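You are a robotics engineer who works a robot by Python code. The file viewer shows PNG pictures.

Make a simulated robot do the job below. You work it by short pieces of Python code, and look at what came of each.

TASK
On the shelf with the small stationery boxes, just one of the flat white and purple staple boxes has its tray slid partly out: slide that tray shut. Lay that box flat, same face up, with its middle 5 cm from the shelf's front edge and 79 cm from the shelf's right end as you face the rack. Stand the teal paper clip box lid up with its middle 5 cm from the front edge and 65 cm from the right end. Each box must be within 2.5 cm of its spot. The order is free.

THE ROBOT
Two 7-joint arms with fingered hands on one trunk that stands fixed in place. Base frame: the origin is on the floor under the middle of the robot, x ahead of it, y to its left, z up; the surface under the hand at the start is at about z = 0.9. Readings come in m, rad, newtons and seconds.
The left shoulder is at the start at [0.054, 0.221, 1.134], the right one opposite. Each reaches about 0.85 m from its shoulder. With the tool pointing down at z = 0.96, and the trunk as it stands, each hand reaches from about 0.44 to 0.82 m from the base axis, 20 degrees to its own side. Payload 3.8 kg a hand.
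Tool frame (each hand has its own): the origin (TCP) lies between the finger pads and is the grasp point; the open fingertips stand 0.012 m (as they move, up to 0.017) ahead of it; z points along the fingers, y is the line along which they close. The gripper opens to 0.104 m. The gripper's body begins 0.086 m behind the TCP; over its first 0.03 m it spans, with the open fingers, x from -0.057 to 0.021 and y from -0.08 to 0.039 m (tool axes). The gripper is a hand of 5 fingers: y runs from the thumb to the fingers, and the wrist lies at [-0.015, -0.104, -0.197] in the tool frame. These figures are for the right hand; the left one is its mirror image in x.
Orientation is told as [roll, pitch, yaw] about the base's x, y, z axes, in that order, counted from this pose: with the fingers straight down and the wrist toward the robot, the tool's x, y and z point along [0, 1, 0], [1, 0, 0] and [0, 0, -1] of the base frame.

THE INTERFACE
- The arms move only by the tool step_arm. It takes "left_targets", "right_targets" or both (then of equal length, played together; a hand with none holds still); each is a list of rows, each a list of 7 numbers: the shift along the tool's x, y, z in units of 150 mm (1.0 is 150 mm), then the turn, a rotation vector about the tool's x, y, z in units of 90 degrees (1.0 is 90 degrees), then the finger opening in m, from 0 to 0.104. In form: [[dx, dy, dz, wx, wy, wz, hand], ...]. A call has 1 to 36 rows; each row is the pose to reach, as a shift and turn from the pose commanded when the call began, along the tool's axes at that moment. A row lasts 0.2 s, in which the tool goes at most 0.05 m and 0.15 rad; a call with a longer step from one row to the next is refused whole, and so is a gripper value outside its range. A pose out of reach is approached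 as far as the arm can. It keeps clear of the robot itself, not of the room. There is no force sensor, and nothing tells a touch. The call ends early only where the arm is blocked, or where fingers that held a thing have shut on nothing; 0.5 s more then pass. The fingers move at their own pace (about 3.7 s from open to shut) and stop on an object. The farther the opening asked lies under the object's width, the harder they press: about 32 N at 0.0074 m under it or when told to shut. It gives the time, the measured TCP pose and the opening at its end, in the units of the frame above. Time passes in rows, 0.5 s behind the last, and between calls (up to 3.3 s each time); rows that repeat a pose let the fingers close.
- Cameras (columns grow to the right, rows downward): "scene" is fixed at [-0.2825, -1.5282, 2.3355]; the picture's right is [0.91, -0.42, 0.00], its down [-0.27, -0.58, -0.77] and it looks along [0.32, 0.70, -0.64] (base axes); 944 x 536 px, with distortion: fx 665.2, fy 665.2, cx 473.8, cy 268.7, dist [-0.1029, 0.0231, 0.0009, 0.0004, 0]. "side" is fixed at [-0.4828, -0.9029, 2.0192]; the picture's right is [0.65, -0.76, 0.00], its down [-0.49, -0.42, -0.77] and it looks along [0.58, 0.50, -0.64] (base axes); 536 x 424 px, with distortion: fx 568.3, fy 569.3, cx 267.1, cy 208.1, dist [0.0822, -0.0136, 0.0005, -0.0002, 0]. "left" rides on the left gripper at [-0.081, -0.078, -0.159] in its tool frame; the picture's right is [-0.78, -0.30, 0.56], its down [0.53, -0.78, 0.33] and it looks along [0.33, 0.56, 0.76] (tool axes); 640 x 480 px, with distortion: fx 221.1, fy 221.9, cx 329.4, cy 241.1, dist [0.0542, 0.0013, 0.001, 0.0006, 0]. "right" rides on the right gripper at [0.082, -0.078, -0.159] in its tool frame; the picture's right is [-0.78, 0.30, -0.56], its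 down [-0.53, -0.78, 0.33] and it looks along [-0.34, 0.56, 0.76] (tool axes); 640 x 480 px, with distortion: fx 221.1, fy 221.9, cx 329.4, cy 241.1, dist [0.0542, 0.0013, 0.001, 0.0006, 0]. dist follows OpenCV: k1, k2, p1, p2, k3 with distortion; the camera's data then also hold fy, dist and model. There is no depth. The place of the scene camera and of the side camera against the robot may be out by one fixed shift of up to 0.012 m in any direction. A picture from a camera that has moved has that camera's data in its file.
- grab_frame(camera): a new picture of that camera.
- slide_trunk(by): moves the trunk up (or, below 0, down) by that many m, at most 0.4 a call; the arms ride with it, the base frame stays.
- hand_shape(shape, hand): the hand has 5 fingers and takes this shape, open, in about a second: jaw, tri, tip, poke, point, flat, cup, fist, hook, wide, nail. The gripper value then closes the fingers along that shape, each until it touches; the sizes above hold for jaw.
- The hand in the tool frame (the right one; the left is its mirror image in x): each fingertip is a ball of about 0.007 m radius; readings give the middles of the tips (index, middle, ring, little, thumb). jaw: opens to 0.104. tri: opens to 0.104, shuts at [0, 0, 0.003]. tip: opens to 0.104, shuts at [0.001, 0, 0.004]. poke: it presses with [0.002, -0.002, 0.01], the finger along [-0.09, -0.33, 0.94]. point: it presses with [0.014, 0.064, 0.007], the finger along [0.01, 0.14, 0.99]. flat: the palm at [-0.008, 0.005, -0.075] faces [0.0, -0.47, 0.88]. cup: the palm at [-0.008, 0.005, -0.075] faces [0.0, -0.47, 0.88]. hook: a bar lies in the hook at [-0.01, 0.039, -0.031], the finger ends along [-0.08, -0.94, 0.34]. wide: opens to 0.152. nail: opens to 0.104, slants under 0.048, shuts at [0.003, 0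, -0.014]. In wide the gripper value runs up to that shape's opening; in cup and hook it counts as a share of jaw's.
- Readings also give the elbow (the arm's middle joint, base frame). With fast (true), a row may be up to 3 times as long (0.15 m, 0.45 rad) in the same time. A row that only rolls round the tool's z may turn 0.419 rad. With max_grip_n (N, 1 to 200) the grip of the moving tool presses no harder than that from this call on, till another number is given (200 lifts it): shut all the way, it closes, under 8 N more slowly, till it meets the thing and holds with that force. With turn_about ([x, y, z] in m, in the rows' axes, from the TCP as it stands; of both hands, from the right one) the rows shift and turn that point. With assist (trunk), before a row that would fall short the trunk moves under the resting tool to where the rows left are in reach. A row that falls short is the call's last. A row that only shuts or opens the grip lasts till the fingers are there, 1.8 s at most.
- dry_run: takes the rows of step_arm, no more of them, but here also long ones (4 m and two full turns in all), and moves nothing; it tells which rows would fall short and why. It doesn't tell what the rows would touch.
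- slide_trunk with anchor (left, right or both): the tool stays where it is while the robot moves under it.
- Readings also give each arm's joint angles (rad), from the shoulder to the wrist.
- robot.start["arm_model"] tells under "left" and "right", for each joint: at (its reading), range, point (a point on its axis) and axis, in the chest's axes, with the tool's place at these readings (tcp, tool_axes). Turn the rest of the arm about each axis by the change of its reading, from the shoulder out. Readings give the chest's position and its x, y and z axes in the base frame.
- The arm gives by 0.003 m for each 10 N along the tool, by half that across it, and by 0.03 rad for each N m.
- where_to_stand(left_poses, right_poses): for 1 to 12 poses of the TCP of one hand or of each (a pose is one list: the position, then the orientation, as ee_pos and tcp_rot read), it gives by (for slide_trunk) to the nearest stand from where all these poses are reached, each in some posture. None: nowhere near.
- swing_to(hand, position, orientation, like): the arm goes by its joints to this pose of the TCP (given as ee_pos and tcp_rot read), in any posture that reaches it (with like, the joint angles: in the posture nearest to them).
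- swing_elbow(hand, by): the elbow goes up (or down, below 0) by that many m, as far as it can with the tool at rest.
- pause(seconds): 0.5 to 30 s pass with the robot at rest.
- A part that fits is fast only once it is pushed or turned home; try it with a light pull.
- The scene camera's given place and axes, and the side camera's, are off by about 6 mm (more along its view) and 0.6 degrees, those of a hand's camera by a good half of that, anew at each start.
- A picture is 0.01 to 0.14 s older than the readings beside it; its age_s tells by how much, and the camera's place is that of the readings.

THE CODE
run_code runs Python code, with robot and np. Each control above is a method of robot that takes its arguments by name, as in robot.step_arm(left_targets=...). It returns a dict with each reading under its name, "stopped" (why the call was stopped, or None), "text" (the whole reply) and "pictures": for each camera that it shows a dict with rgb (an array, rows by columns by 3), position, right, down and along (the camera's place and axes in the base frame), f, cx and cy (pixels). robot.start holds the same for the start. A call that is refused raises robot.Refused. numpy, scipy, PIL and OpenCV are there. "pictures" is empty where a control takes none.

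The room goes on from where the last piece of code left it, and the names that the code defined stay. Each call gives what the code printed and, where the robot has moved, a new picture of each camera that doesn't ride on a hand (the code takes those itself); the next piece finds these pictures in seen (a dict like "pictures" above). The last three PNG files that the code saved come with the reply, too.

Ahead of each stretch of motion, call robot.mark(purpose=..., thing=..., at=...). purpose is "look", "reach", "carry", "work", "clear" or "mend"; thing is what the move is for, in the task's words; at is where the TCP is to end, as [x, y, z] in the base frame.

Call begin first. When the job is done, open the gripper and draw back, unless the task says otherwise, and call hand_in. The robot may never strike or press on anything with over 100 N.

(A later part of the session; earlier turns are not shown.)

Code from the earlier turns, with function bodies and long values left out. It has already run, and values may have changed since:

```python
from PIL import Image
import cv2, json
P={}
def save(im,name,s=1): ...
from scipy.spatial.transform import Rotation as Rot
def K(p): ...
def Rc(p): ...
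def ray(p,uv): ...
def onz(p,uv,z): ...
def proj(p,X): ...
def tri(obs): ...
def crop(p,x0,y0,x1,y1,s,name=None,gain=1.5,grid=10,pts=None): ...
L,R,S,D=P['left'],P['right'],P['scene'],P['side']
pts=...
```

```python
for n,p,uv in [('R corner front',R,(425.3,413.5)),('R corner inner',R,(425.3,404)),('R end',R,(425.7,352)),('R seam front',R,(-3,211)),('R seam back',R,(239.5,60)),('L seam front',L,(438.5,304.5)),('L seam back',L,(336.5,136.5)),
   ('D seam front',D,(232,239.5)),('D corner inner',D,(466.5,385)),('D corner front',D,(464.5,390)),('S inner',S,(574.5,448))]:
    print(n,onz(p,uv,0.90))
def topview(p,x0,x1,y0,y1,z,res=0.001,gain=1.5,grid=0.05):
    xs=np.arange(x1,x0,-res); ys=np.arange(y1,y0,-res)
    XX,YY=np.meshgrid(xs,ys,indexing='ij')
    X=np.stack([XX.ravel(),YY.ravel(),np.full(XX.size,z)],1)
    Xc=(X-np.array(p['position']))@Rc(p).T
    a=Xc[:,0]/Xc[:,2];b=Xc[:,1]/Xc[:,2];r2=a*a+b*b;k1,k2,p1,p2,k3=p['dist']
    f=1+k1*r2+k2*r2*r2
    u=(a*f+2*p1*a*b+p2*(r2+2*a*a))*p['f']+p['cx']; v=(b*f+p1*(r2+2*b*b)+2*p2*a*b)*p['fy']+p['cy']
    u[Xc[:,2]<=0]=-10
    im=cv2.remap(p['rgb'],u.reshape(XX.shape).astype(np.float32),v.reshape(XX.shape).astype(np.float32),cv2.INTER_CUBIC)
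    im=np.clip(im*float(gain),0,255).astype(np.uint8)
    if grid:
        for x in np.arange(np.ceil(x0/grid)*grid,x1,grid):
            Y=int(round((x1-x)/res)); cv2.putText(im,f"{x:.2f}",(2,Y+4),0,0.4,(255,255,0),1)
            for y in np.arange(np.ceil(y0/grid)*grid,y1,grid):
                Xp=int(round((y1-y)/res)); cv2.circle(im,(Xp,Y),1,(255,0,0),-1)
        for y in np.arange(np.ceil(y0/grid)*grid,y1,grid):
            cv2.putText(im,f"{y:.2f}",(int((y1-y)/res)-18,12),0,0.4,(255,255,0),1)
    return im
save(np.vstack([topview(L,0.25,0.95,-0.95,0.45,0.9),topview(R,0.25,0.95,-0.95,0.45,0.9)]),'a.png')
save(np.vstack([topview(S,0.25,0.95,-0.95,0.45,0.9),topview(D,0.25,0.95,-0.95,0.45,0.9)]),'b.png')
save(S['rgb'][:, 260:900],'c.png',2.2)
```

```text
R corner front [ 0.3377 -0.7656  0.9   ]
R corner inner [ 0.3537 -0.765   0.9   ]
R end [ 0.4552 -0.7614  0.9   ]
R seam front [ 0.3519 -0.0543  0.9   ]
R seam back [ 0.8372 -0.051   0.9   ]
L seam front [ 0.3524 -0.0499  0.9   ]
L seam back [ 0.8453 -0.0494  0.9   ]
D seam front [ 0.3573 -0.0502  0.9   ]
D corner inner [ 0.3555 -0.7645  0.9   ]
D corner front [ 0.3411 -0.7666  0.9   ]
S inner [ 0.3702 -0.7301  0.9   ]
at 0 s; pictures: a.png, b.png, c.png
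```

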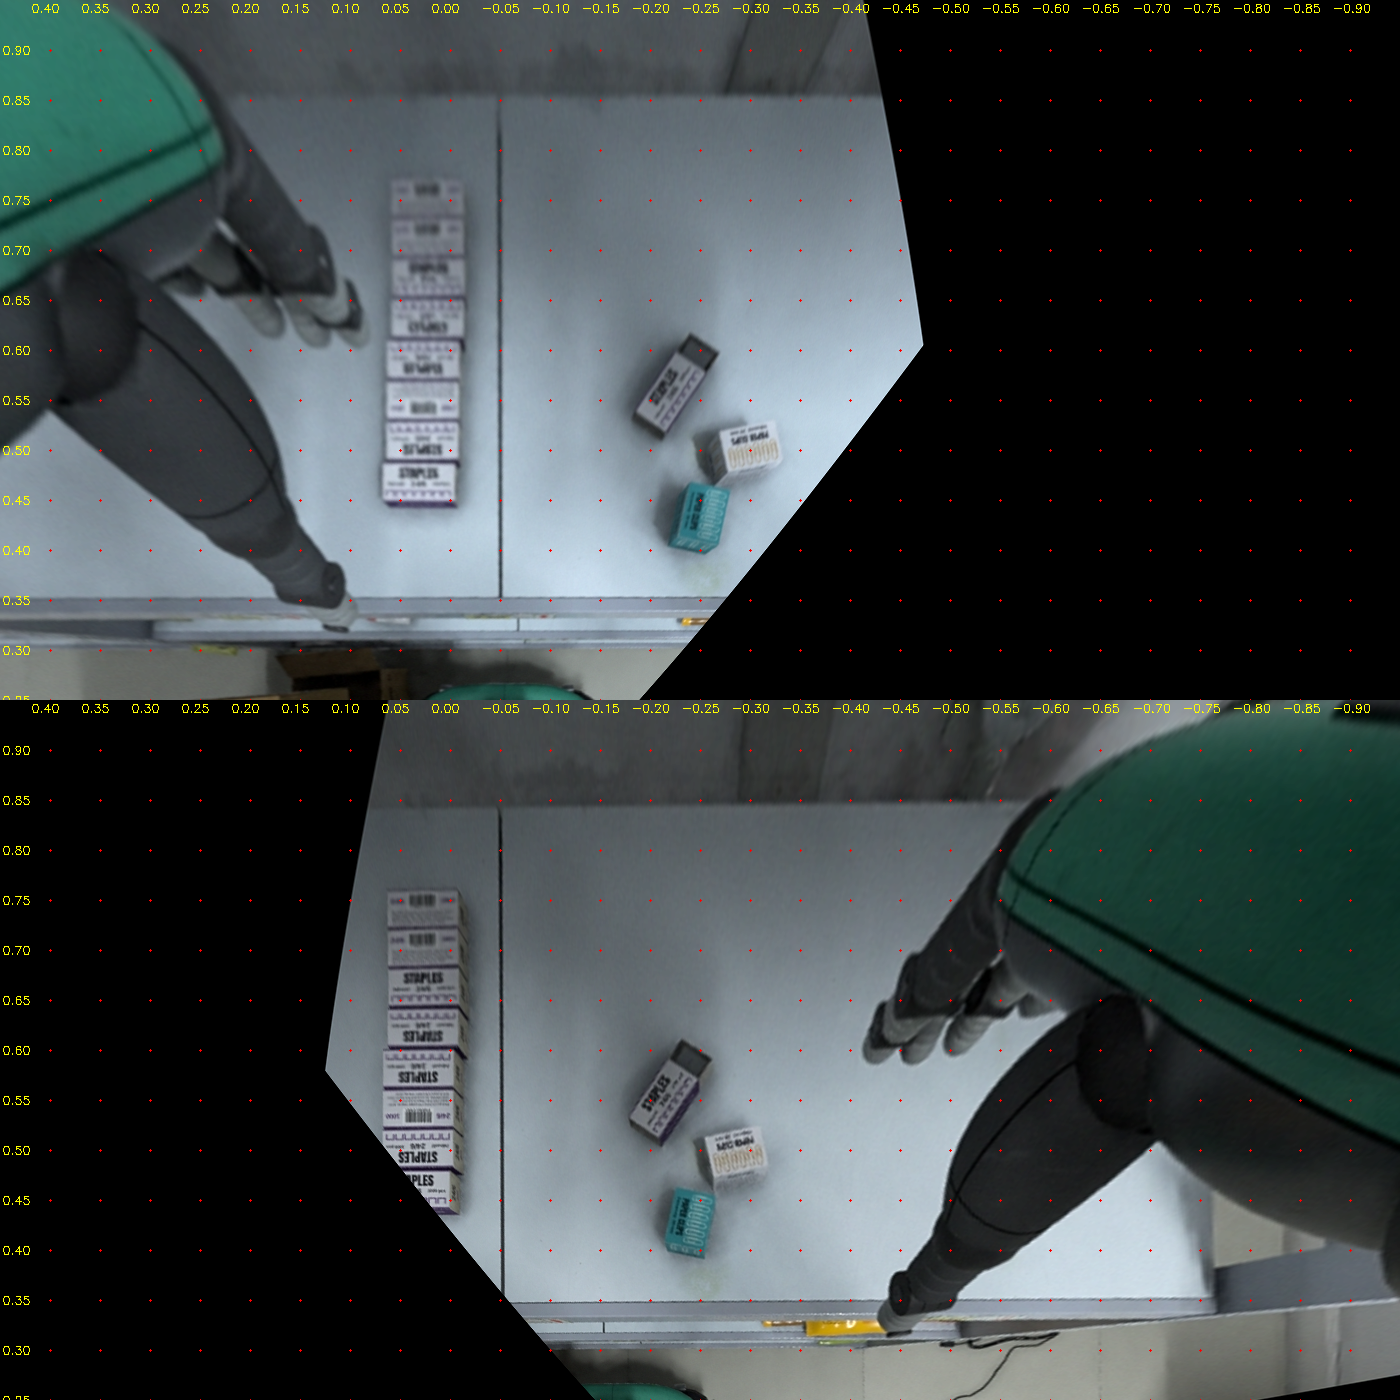

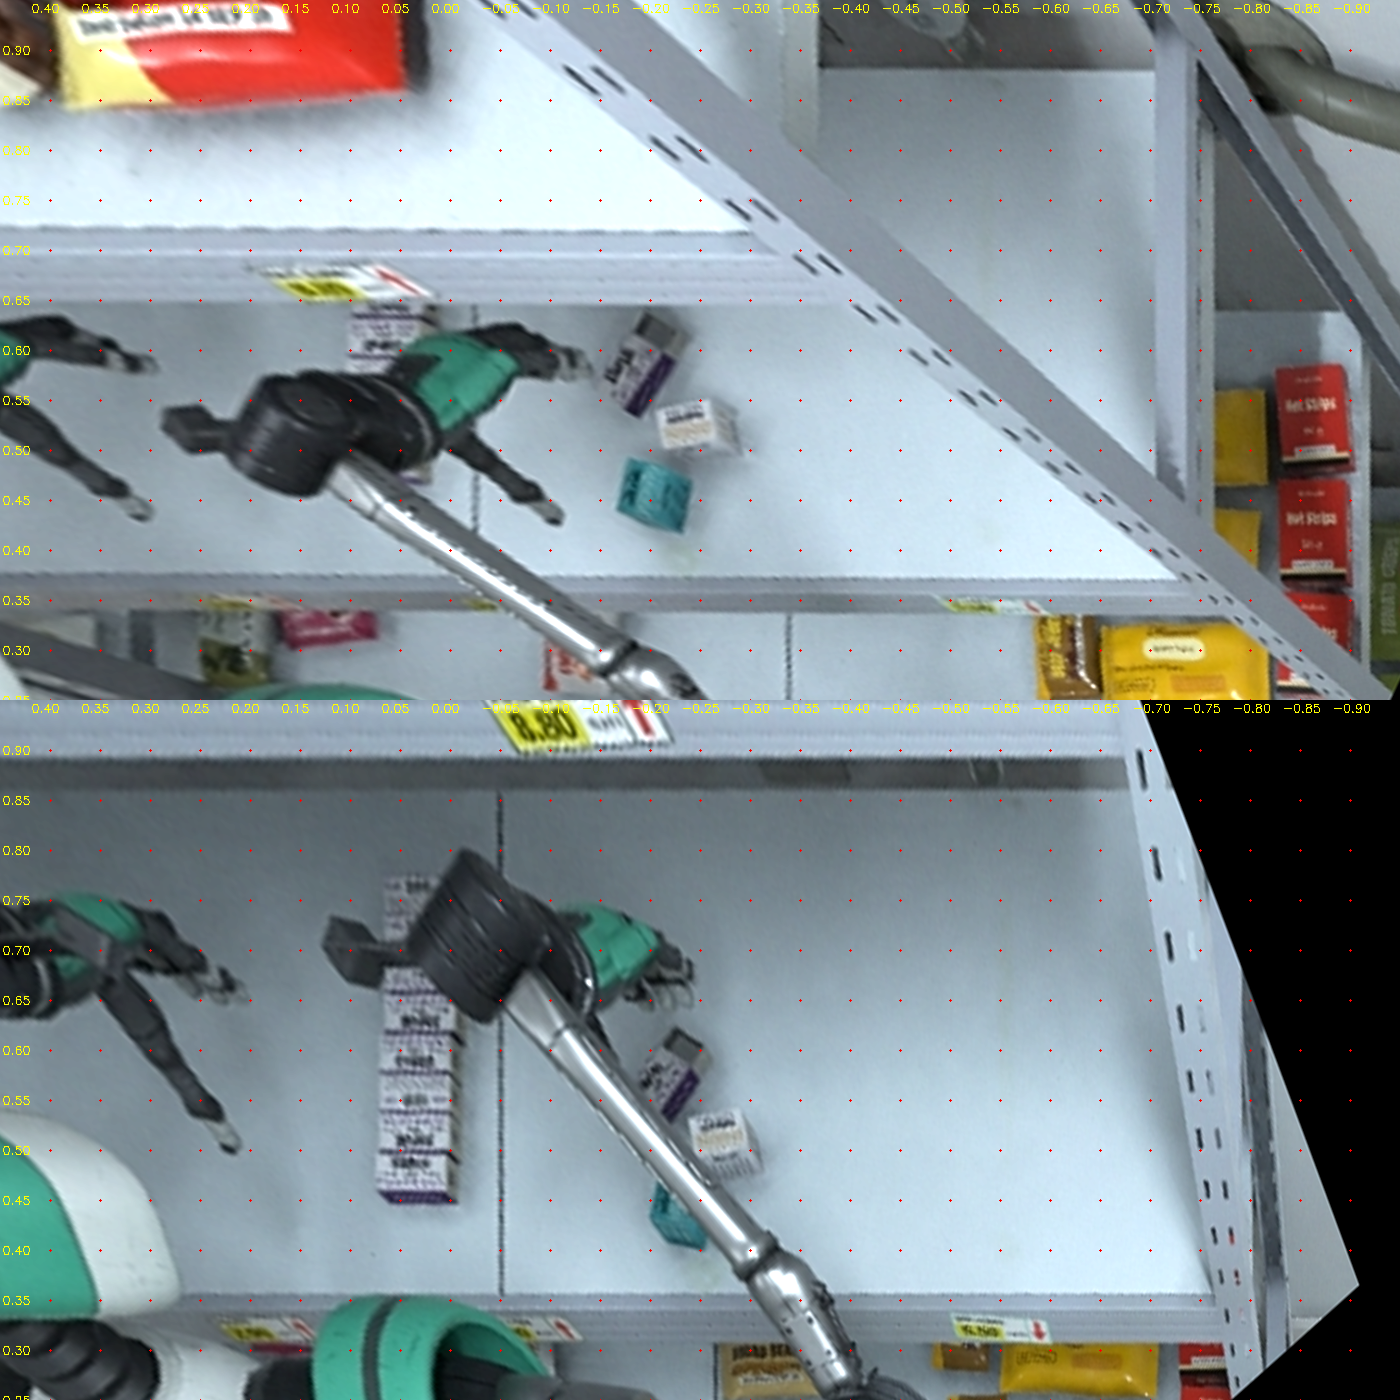

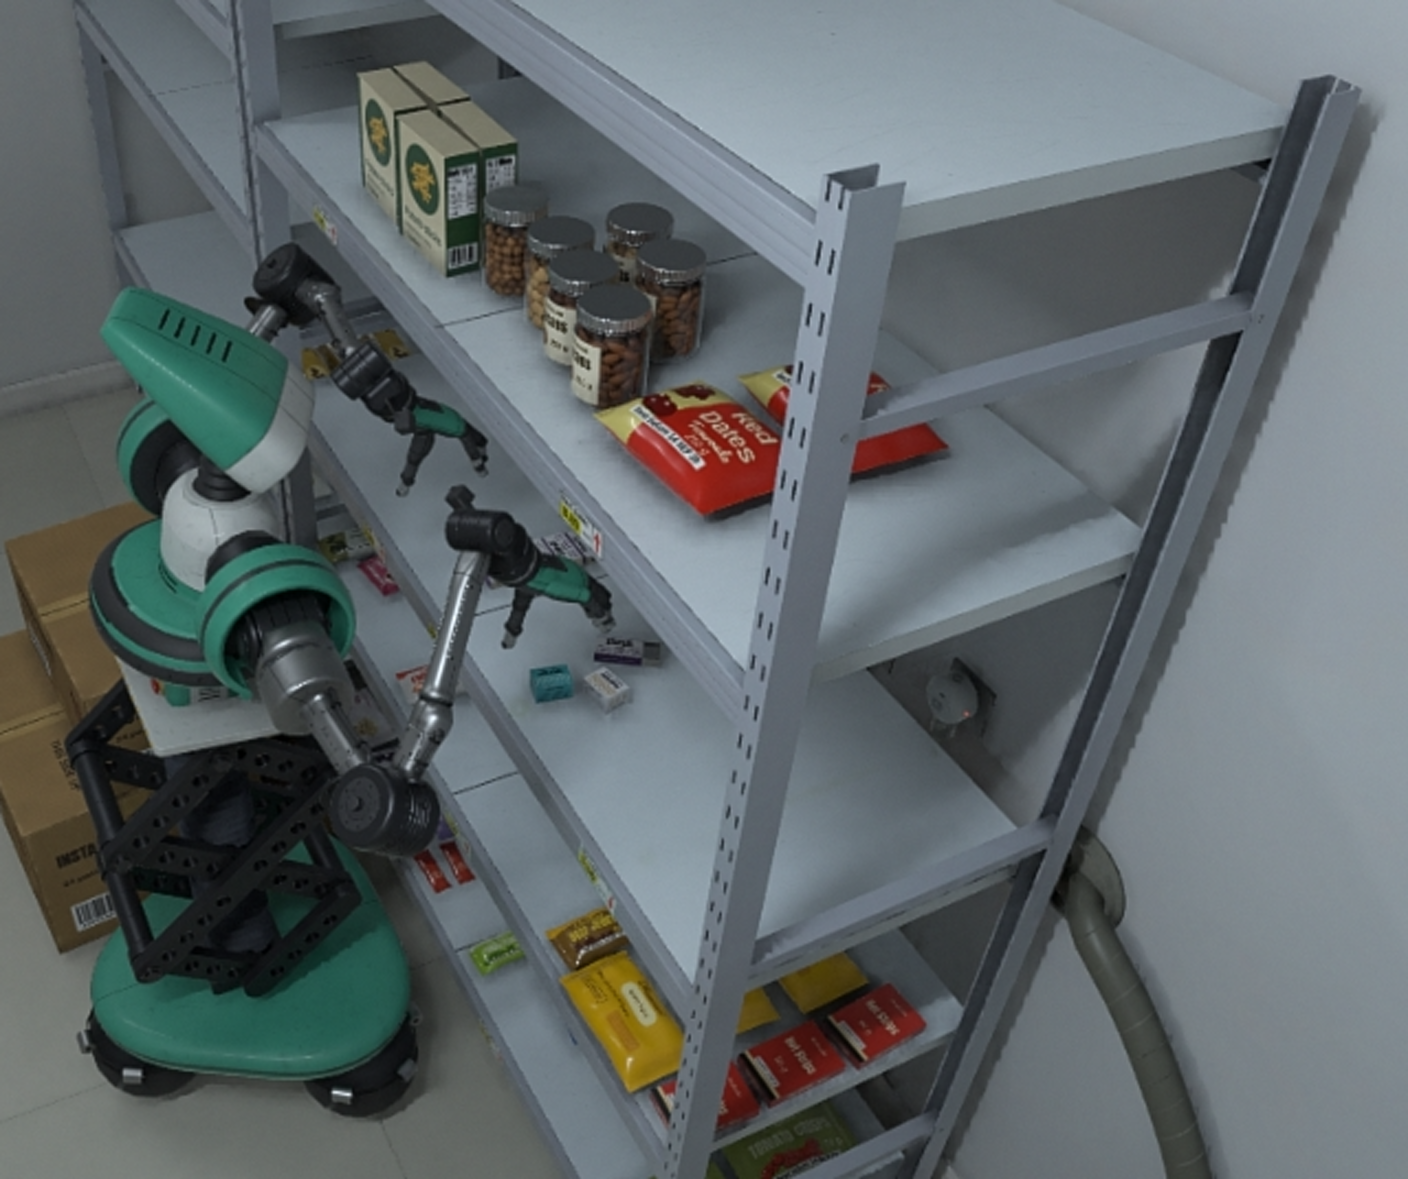

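```python
R0=np.array([[0,1,0],[1,0,0],[0,0,-1.]]).T
def Rof(rpy): return Rot.from_euler('xyz',rpy).as_matrix()@R0
def rpyof(M): return Rot.from_matrix(M@R0.T).as_euler('xyz')
last=robot.start
cmd={h:(np.array(last[h+'_ee_pos']),Rof(last[h+'_tcp_rot'])) for h in('left','right')}
def rows_for(h,poses,base=None):
    p0,M0=base or cmd[h]; out=[]
    for p,M,g in poses:
        d=M0.T@(np.array(p)-p0)/0.15; w=Rot.from_matrix(M0.T@M).as_rotvec()/(np.pi/2)
        out.append([*map(float,d),*map(float,w),float(g)])
    return out
def fk(h,q,rd):
    m=robot.start['arm_model'][h]
    T=np.eye(4); pts=[]
    for i in range(7):
        a=np.array(m['axis'][i]);p=np.array(m['point'][i])
        pts.append((T@np.r_[p,1])[:3])
        Q=Rot.from_rotvec(a/np.linalg.norm(a)*(q[i]-m['at'][i])).as_matrix()
        Ti=np.eye(4);Ti[:3,:3]=Q;Ti[:3,3]=p-Q@p;T=T@Ti
    pts.append((T@np.r_[m['tcp'],1])[:3])
    C=np.array(rd['chest axes']).T;c=np.array(rd['chest position'])
    return np.array(pts)@C.T+c, C@T[:3,:3]@np.array(m['tool_axes']).T
print(fk('left',last['left_joint angles'],last))
d2r=np.pi/180
seq=[((0.553,-0.221,0.975),Rof([0,0,-34*d2r]),0.104),((0.553,-0.221,0.915),Rof([0,0,-34*d2r]),0.104),((0.553,-0.221,0.975),Rof([0,0,-34*d2r]),0.104),((0.39,0.025,0.975),Rof([0,0,-90*d2r]),0.104),((0.39,0.025,0.915),Rof([0,0,-90*d2r]),0.104)]
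r=robot.dry_run(left_targets=rows_for('left',seq)); print(r)
seq=[((0.422,-0.24,0.985),Rof([0,0,78*d2r]),0.07),((0.422,-0.24,0.92),Rof([0,0,78*d2r]),0.07),((0.39,-0.115,0.92),Rof([0,0,90*d2r]),0.07)]
r=robot.dry_run(right_targets=rows_for('right',seq)); print(r['text'])
crop(D,170,100,260,195,11,'a.png',1.8,grid=0)
crop(S,430,170,550,305,8,'b.png',1.8,grid=0)
crop(L,240,180,390,380,6,'c.png',2,grid=10)
```

```text
(array([[ 0.054 ,  0.1537,  1.1341],
       [ 0.054 ,  0.2227,  1.1342],
       [ 0.1184,  0.2653,  1.1757],
       [ 0.278 ,  0.3392,  1.2838],
       [ 0.288 ,  0.2336,  1.309 ],
       [ 0.2593,  0.0129,  1.3243],
       [ 0.2924,  0.0129,  1.2803],
       [ 0.3637, -0.0021,  1.1269]]), array([[-0.0011,  1.0001, -0.0003],
       [ 1.    ,  0.001 , -0.0008],
       [-0.0007, -0.0003, -1.0001]]))
{'stopped': None, 'text': 'every row is in reach\nleft fingertips at the last pose, as now bent (base frame): [[0.384, -0.033, 0.912], [0.401, -0.034, 0.911], [0.418, -0.035, 0.915], [0.433, -0.032, 0.934], [0.39, 0.084, 0.913]]', 'every row is in reach': '', 'left fingertips at the last pose, as now bent (base frame)': [[0.384, -0.033, 0.912], [0.401, -0.034, 0.911], [0.418, -0.035, 0.915], [0.433, -0.032, 0.934], [0.39, 0.084, 0.913]], 'pictures': {}}
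right hand would fall short: row 1, 2, 3 (row 1: joint 7 at its end (1 is at the shoulder); short by 0.106 m and 0.838 rad; another posture of the arm reaches the last pose; with assist the robot looks for a place from which the rows are in reach)
right fingertips at the last pose, as now bent (base frame): [[0.383, -0.059, 0.917], [0.4, -0.058, 0.916], [0.417, -0.058, 0.92], [0.432, -0.06, 0.939], [0.389, -0.176, 0.918]]
at 0 s; pictures: scene, side, a.png, b.png, c.png
```

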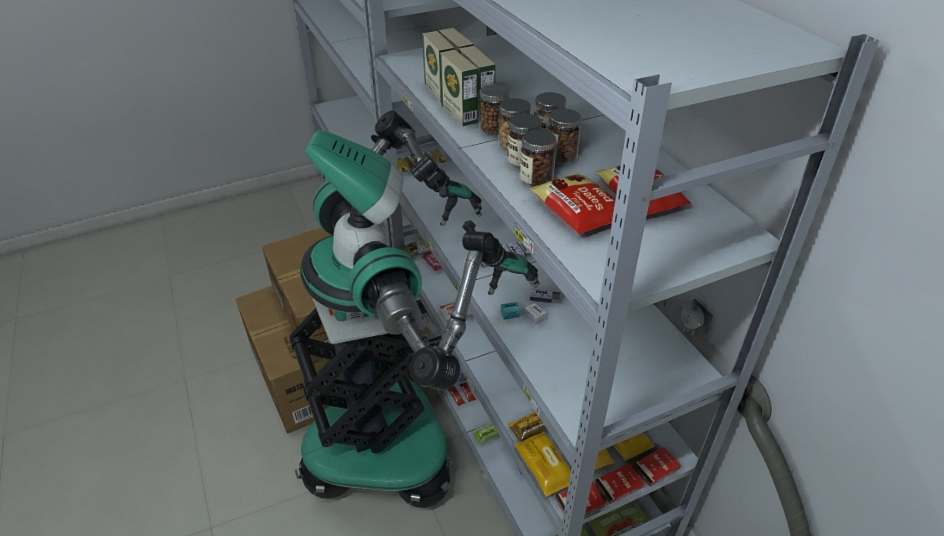

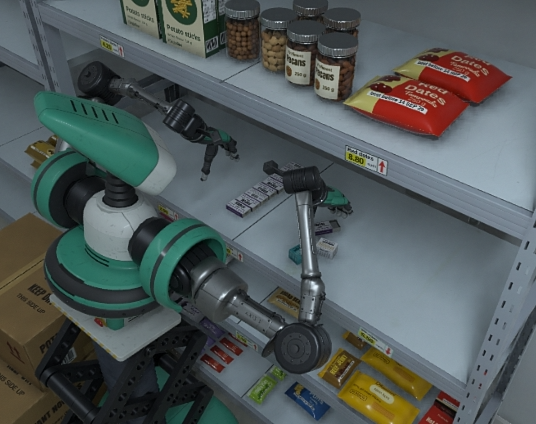

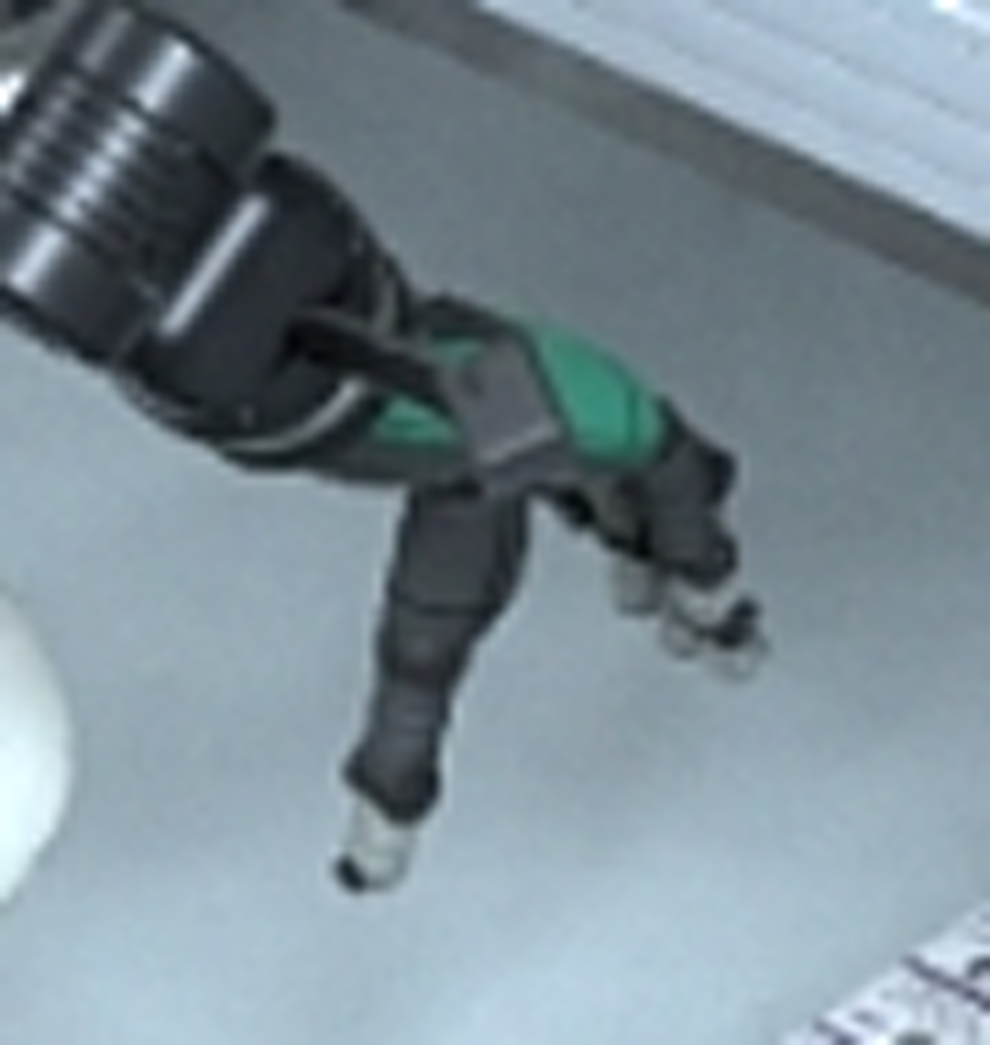

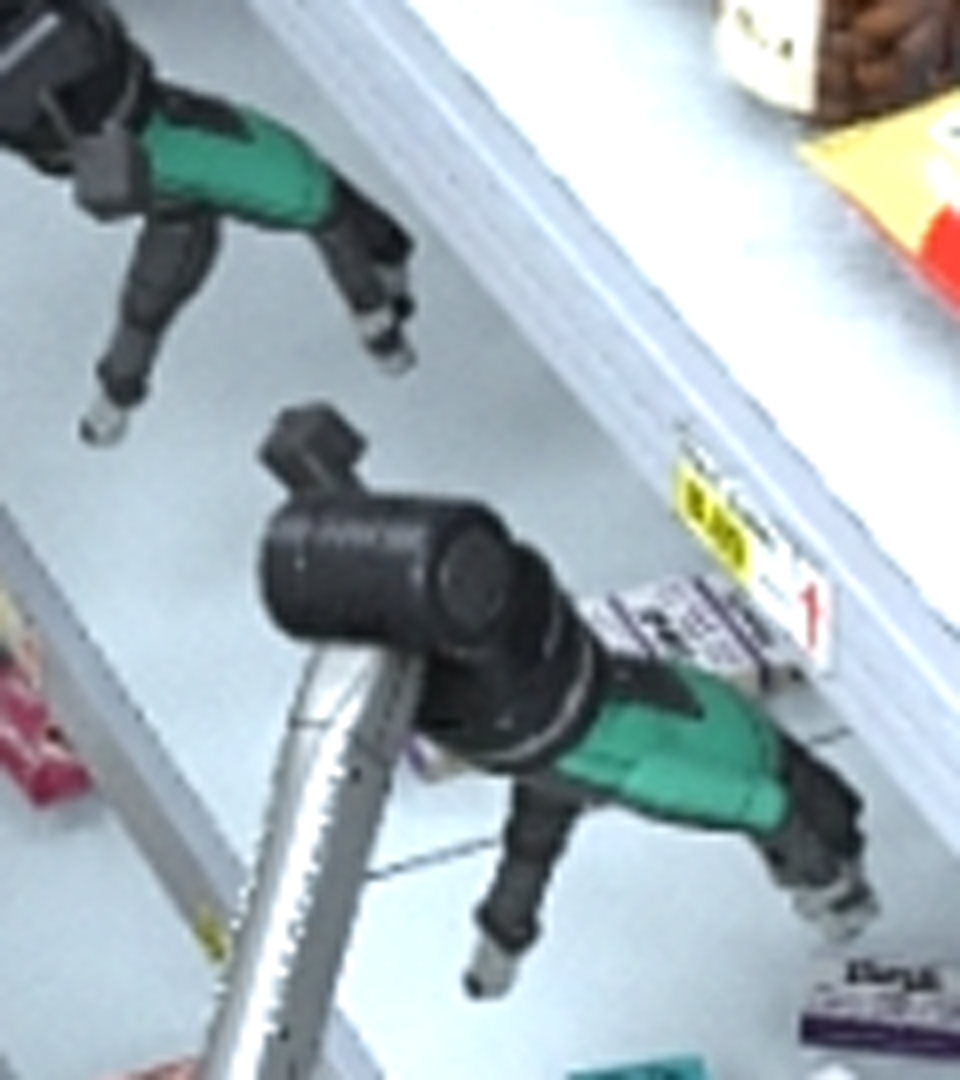

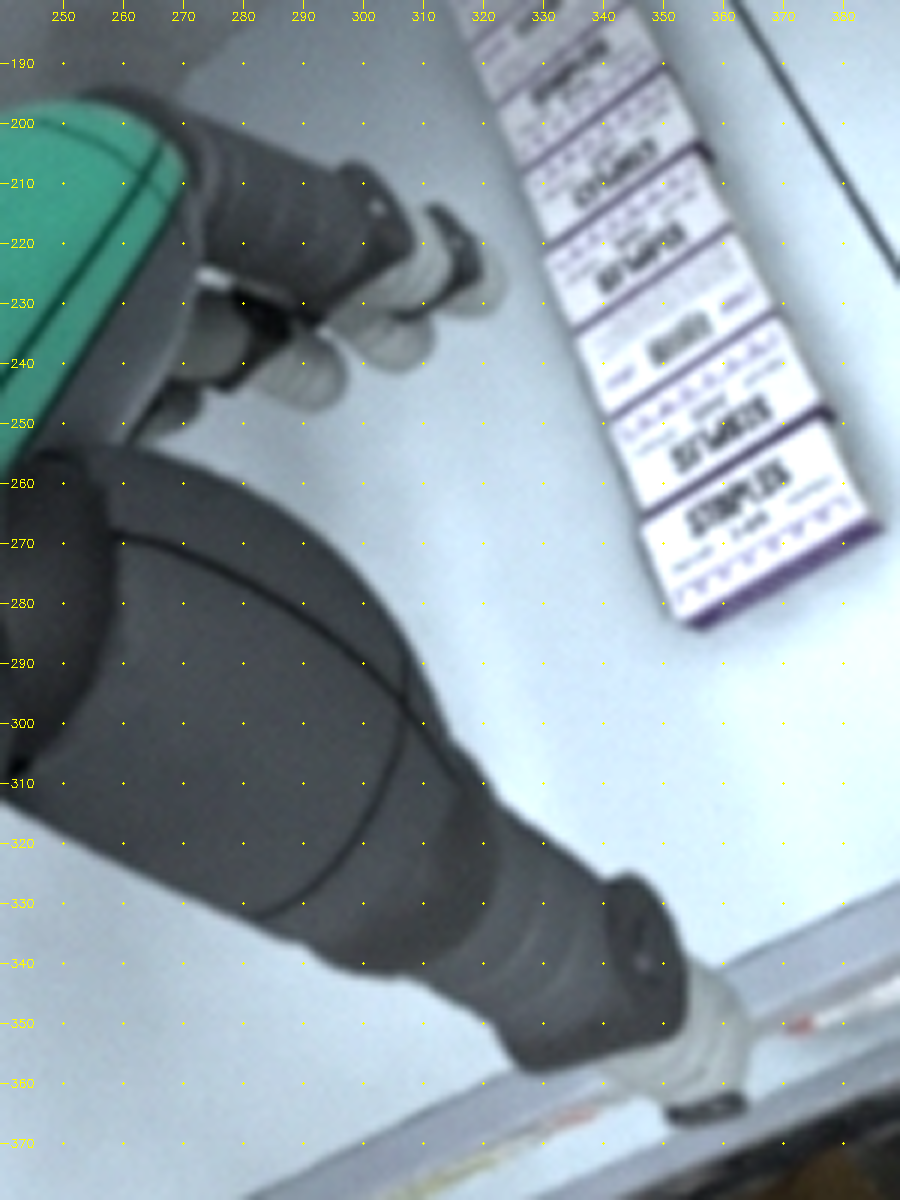

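```python
from scipy.spatial.transform import Slerp
from math import comb
grip={'left':0.104,'right':0.104}
def ease(n):
    t=np.arange(1,n+1)/n; return 0.5*t+0.5*(3*t*t-2*t**3) if n<4 else 0.2*t+0.8*(3*t*t-2*t**3)
def bez(h,ctrl,M1,n,g=None,start=None,rs=(0,1)):
    p0,M0,g0=start or (*cmd[h],grip[h])
    C=[np.array(p0)]+[np.array(c,float) for c in ctrl];k=len(C)-1
    sl=Slerp([0,1],Rot.from_matrix([M0,M1])); g=g0 if g is None else g
    return [(sum(comb(k,i)*(1-s)**(k-i)*s**i*C[i] for i in range(k+1)),sl(np.clip((s-rs[0])/(rs[1]-rs[0]),0,1)).as_matrix(),g0+(g-g0)*s) for s in ease(n)]
def show(r,hs=('left','right')):
    print('t',r['clock'],'stopped',r['stopped'])
    for h in hs:
        print(h,r[h+'_ee_pos'],np.round(np.array(r[h+'_tcp_rot'])/d2r,1),'gap',r[h+'_finger_gap'],'elbow',r[h+'_elbow'],'q',r[h+'_joint angles'],'\n tips',r[h+'_fingertips'],'cmd',cmd[h][0])
    print('chest',r['chest position'])
def go(left=None,right=None,**kw):
    global last
    a={}
    if left: a['left_targets']=rows_for('left',left)
    if right: a['right_targets']=rows_for('right',right)
    r=robot.step_arm(**a,**kw); last=r
    for h,s in(('left',left),('right',right)):
        if s:
            cmd[h]=(np.array(s[-1][0]),s[-1][1]); grip[h]=s[-1][2]
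            if r['stopped']: cmd[h]=(np.array(r[h+'_ee_pos']),Rof(r[h+'_tcp_rot']))
    show(r,[h for h,s in(('left',left),('right',right)) if s])
    if r['stopped']: print(r['text'])
    return r
def snap(c): return robot.grab_frame(camera=c)['pictures'][c]
path=bez('left',[(0.41,-0.07,1.01),(0.553,-0.221,0.970)],Rof([0,0,-34*d2r]),12)
print(robot.dry_run(left_targets=rows_for('left',path))['text'])
robot.mark(purpose="reach",thing="staple box with its tray slid out",at=[0.553,-0.221,0.915])
r=robot.hand_shape(shape='tri',hand='left'); show(r,['left'])
r=go(left=path)
print(r['text'])
L1=snap('left');R1=snap('right')
save(np.clip(L1['rgb']*1.5,0,255).astype(np.uint8),'a.png',2);save(np.clip(R1['rgb']*1.5,0,255).astype(np.uint8),'b.png',2)
```

```text
every row is in reach
left fingertips at the last pose, as now bent (base frame): [[0.598, -0.258, 0.967], [0.609, -0.245, 0.966], [0.619, -0.231, 0.97], [0.625, -0.217, 0.989], [0.505, -0.188, 0.968]]
t 0.9 stopped None
left [0.3641, -0.0036, 1.1272] [ 0.   0.  -0.1] gap 0.1019 elbow [0.2785, 0.3413, 1.2844] q [2.299, 0.508, -1.419, 2.145, 1.58, -1.703, 1.634] 
 tips [[-0.008, 0.0578, 0.0029], [0.0094, 0.0593, 0.0029], [0.0246, -0.0079, -0.0495], [0.0355, -0.0093, -0.057], [0.0, -0.0595, 0.0014]] cmd [ 0.3641 -0.0037  1.1271]
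chest [0.0147, 0.0015, 1.1401]
t 3.8 stopped None
left [0.5523, -0.2196, 0.9701] [ -0.1   0.  -34.1] gap 0.1019 elbow [0.3403, 0.1506, 1.162] q [1.824, -0.141, -1.595, 1.091, 1.255, -1.073, 0.742] 
 tips [[-0.008, 0.0578, 0.0029], [0.0094, 0.0593, 0.0029], [0.0247, -0.007, -0.055], [0.0369, -0.0083, -0.0623], [0.0007, -0.0599, 0.002]] cmd [ 0.553 -0.221  0.97 ]
chest [0.0147, 0.0014, 1.1398]
clock: 3.8
left_ee_pos: [0.5523, -0.2196, 0.9701]
left_tcp_rot: [-0.002, 0.0, -0.595]
left_finger_gap: 0.1019
left_shape: tri
left_fingertips: [[-0.008, 0.0578, 0.0029], [0.0094, 0.0593, 0.0029], [0.0247, -0.007, -0.055], [0.0369, -0.0083, -0.0623], [0.0007, -0.0599, 0.002]]
left_joint angles: [1.824, -0.141, -1.595, 1.091, 1.255, -1.073, 0.742]
left_elbow: [0.3403, 0.1506, 1.162]
right_ee_pos: [0.368, -0.3338, 1.1173]
right_tcp_rot: [0.001, 0.001, 0.0]
right_finger_gap: 0.1038
right_shape: jaw
right_fingertips: [[0.0059, 0.0573, 0.0025], [-0.0111, 0.0588, 0.004], [-0.0283, 0.0596, -0.0006], [-0.0431, 0.0566, -0.0186], [-0.0004, -0.0588, 0.0017]]
right_joint angles: [0.065, 1.389, 0.855, 2.318, -1.595, 1.744, -2.525]
right_elbow: [0.0686, -0.5118, 1.1015]
left joints allow a turn about the tool's z of: [1.047, -0.698]
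trunk travel left (down, up): [-0.213, 0.243]
chest position: [0.0147, 0.0014, 1.1398]
chest axes: [[0.9878, 0.0001, -0.1556], [0.0, 1.0, 0.0002], [0.1556, -0.0002, 0.9878]]
at 4 s; pictures: scene, side, a.png, b.png
```

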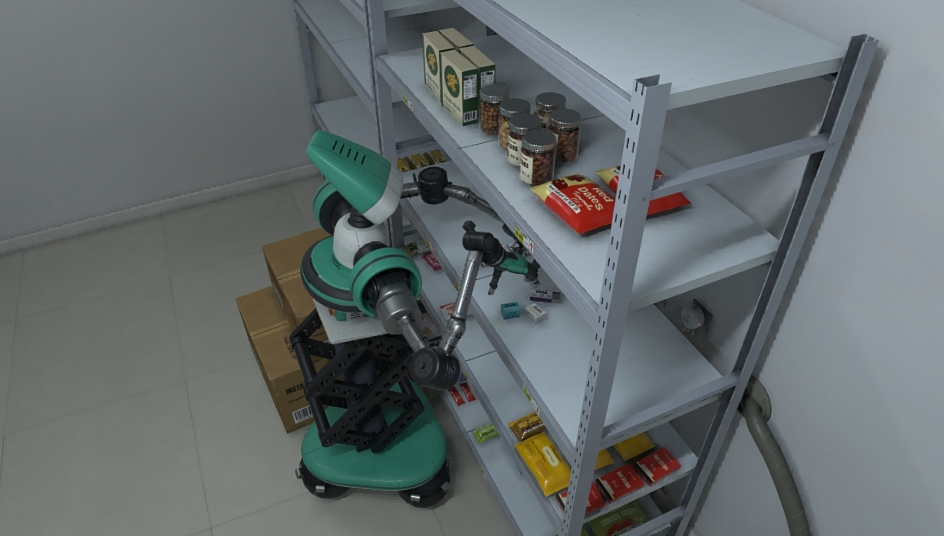

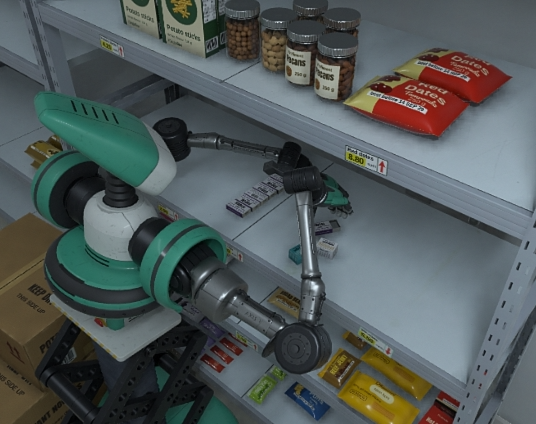

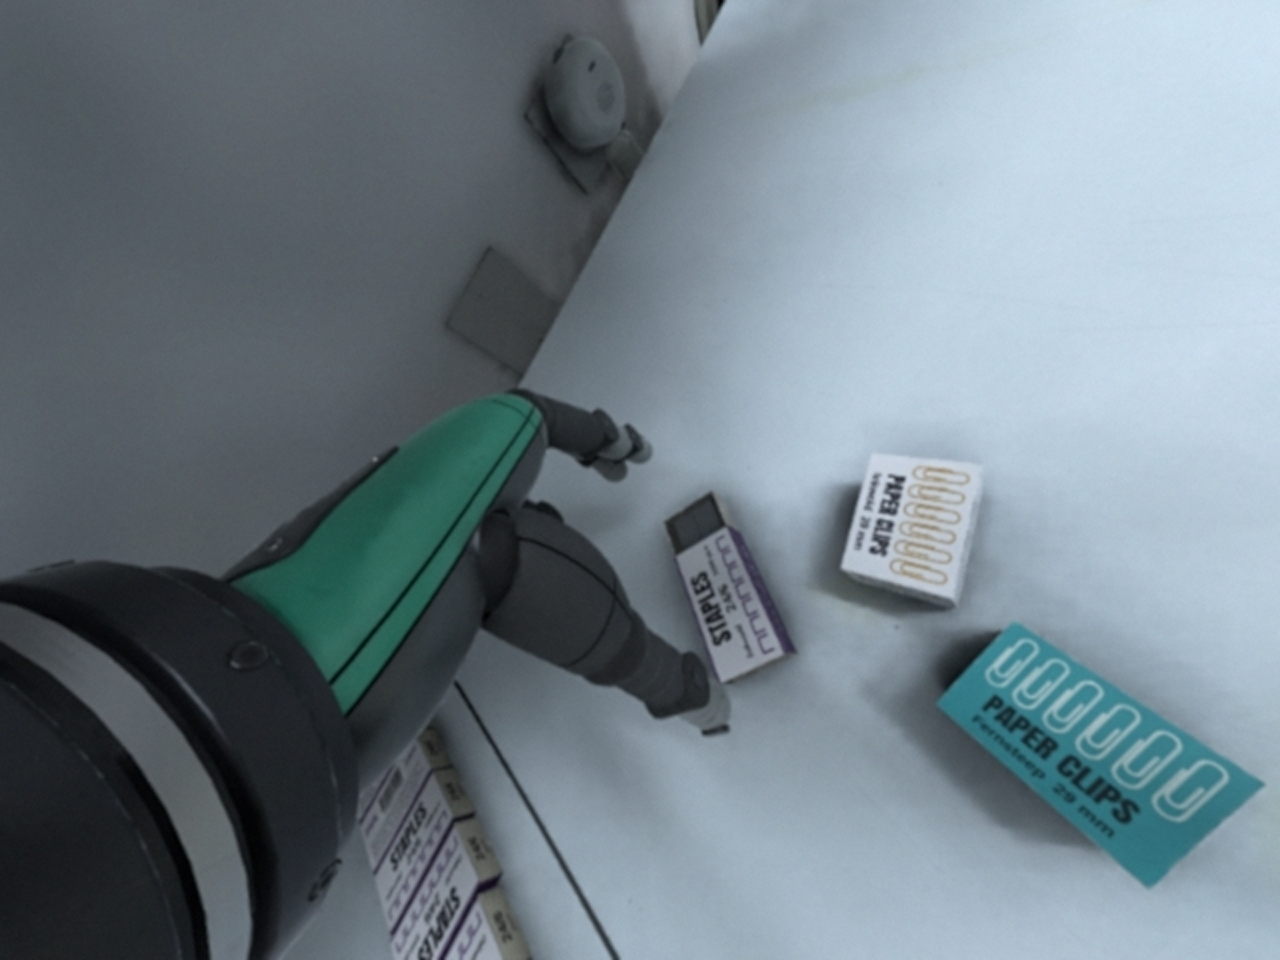

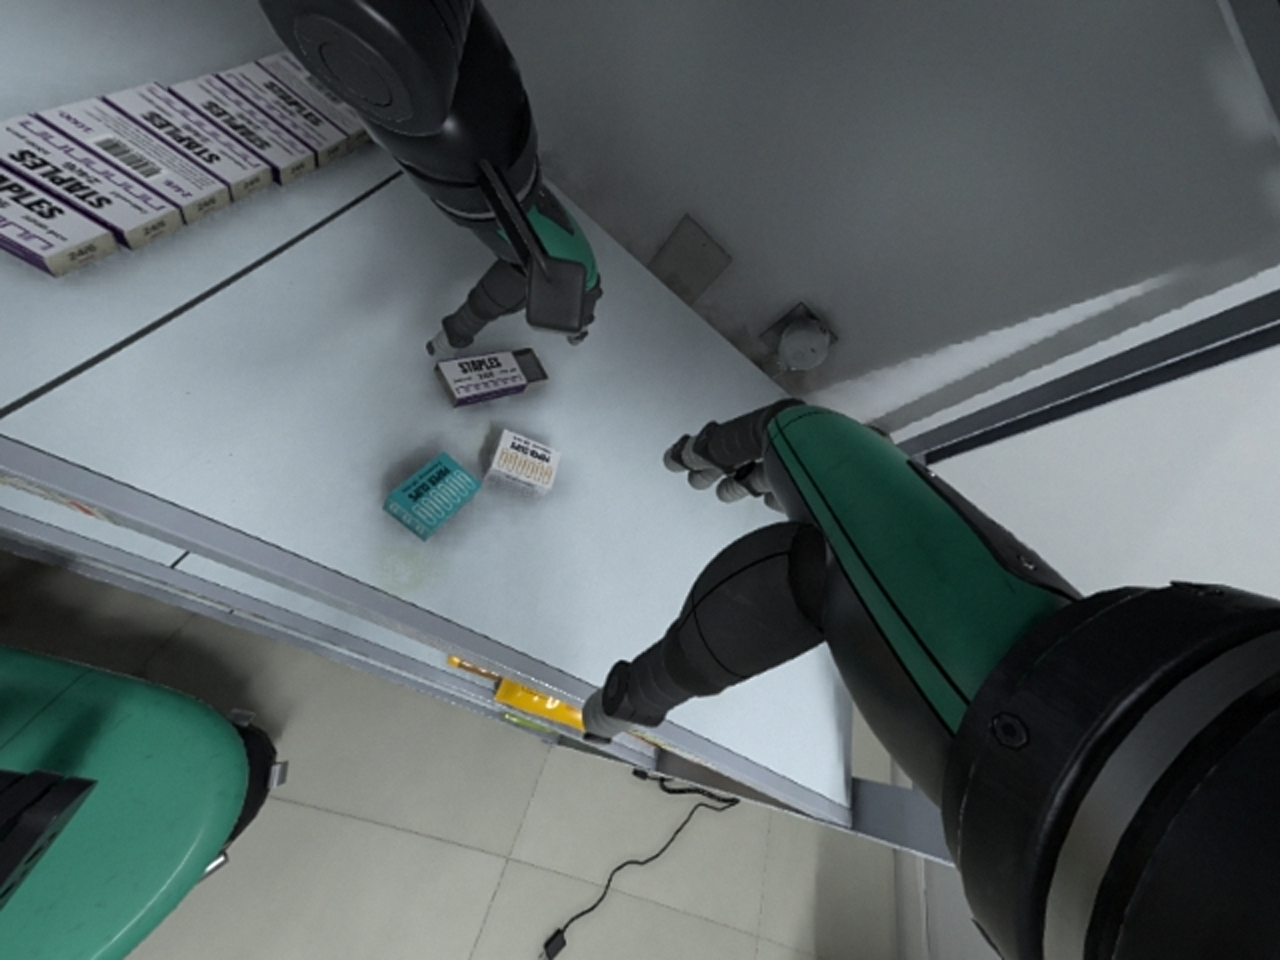

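```python
rd0=robot.start; rd1=last
def tips(rd,h): return np.array(rd[h+'_fingertips'])@Rof(rd[h+'_tcp_rot']).T+np.array(rd[h+'_ee_pos'])
crop(L1,290,200,410,375,7,'a.png',1.8,pts=proj(L1,tips(rd1,'left')))
crop(L1,410,215,640,455,5,'b.png',1.5)
crop(R1,200,150,310,215,11,'c.png',2.2,pts=proj(R1,tips(rd1,'left')))
print(proj(L1,tips(rd1,'left')),proj(R1,tips(rd1,'left')))
```

```text
[[320.8139 229.3439]
 [307.3827 237.7487]
 [259.5912 296.5133]
 [238.2104 305.4787]
 [357.478  363.3853]] [[286.9505 167.549 ]
 [283.077  159.0604]
 [256.0253 129.0585]
 [252.526  117.4771]
 [219.5634 171.7379]]
at 4 s; pictures: a.png, b.png, c.png
```

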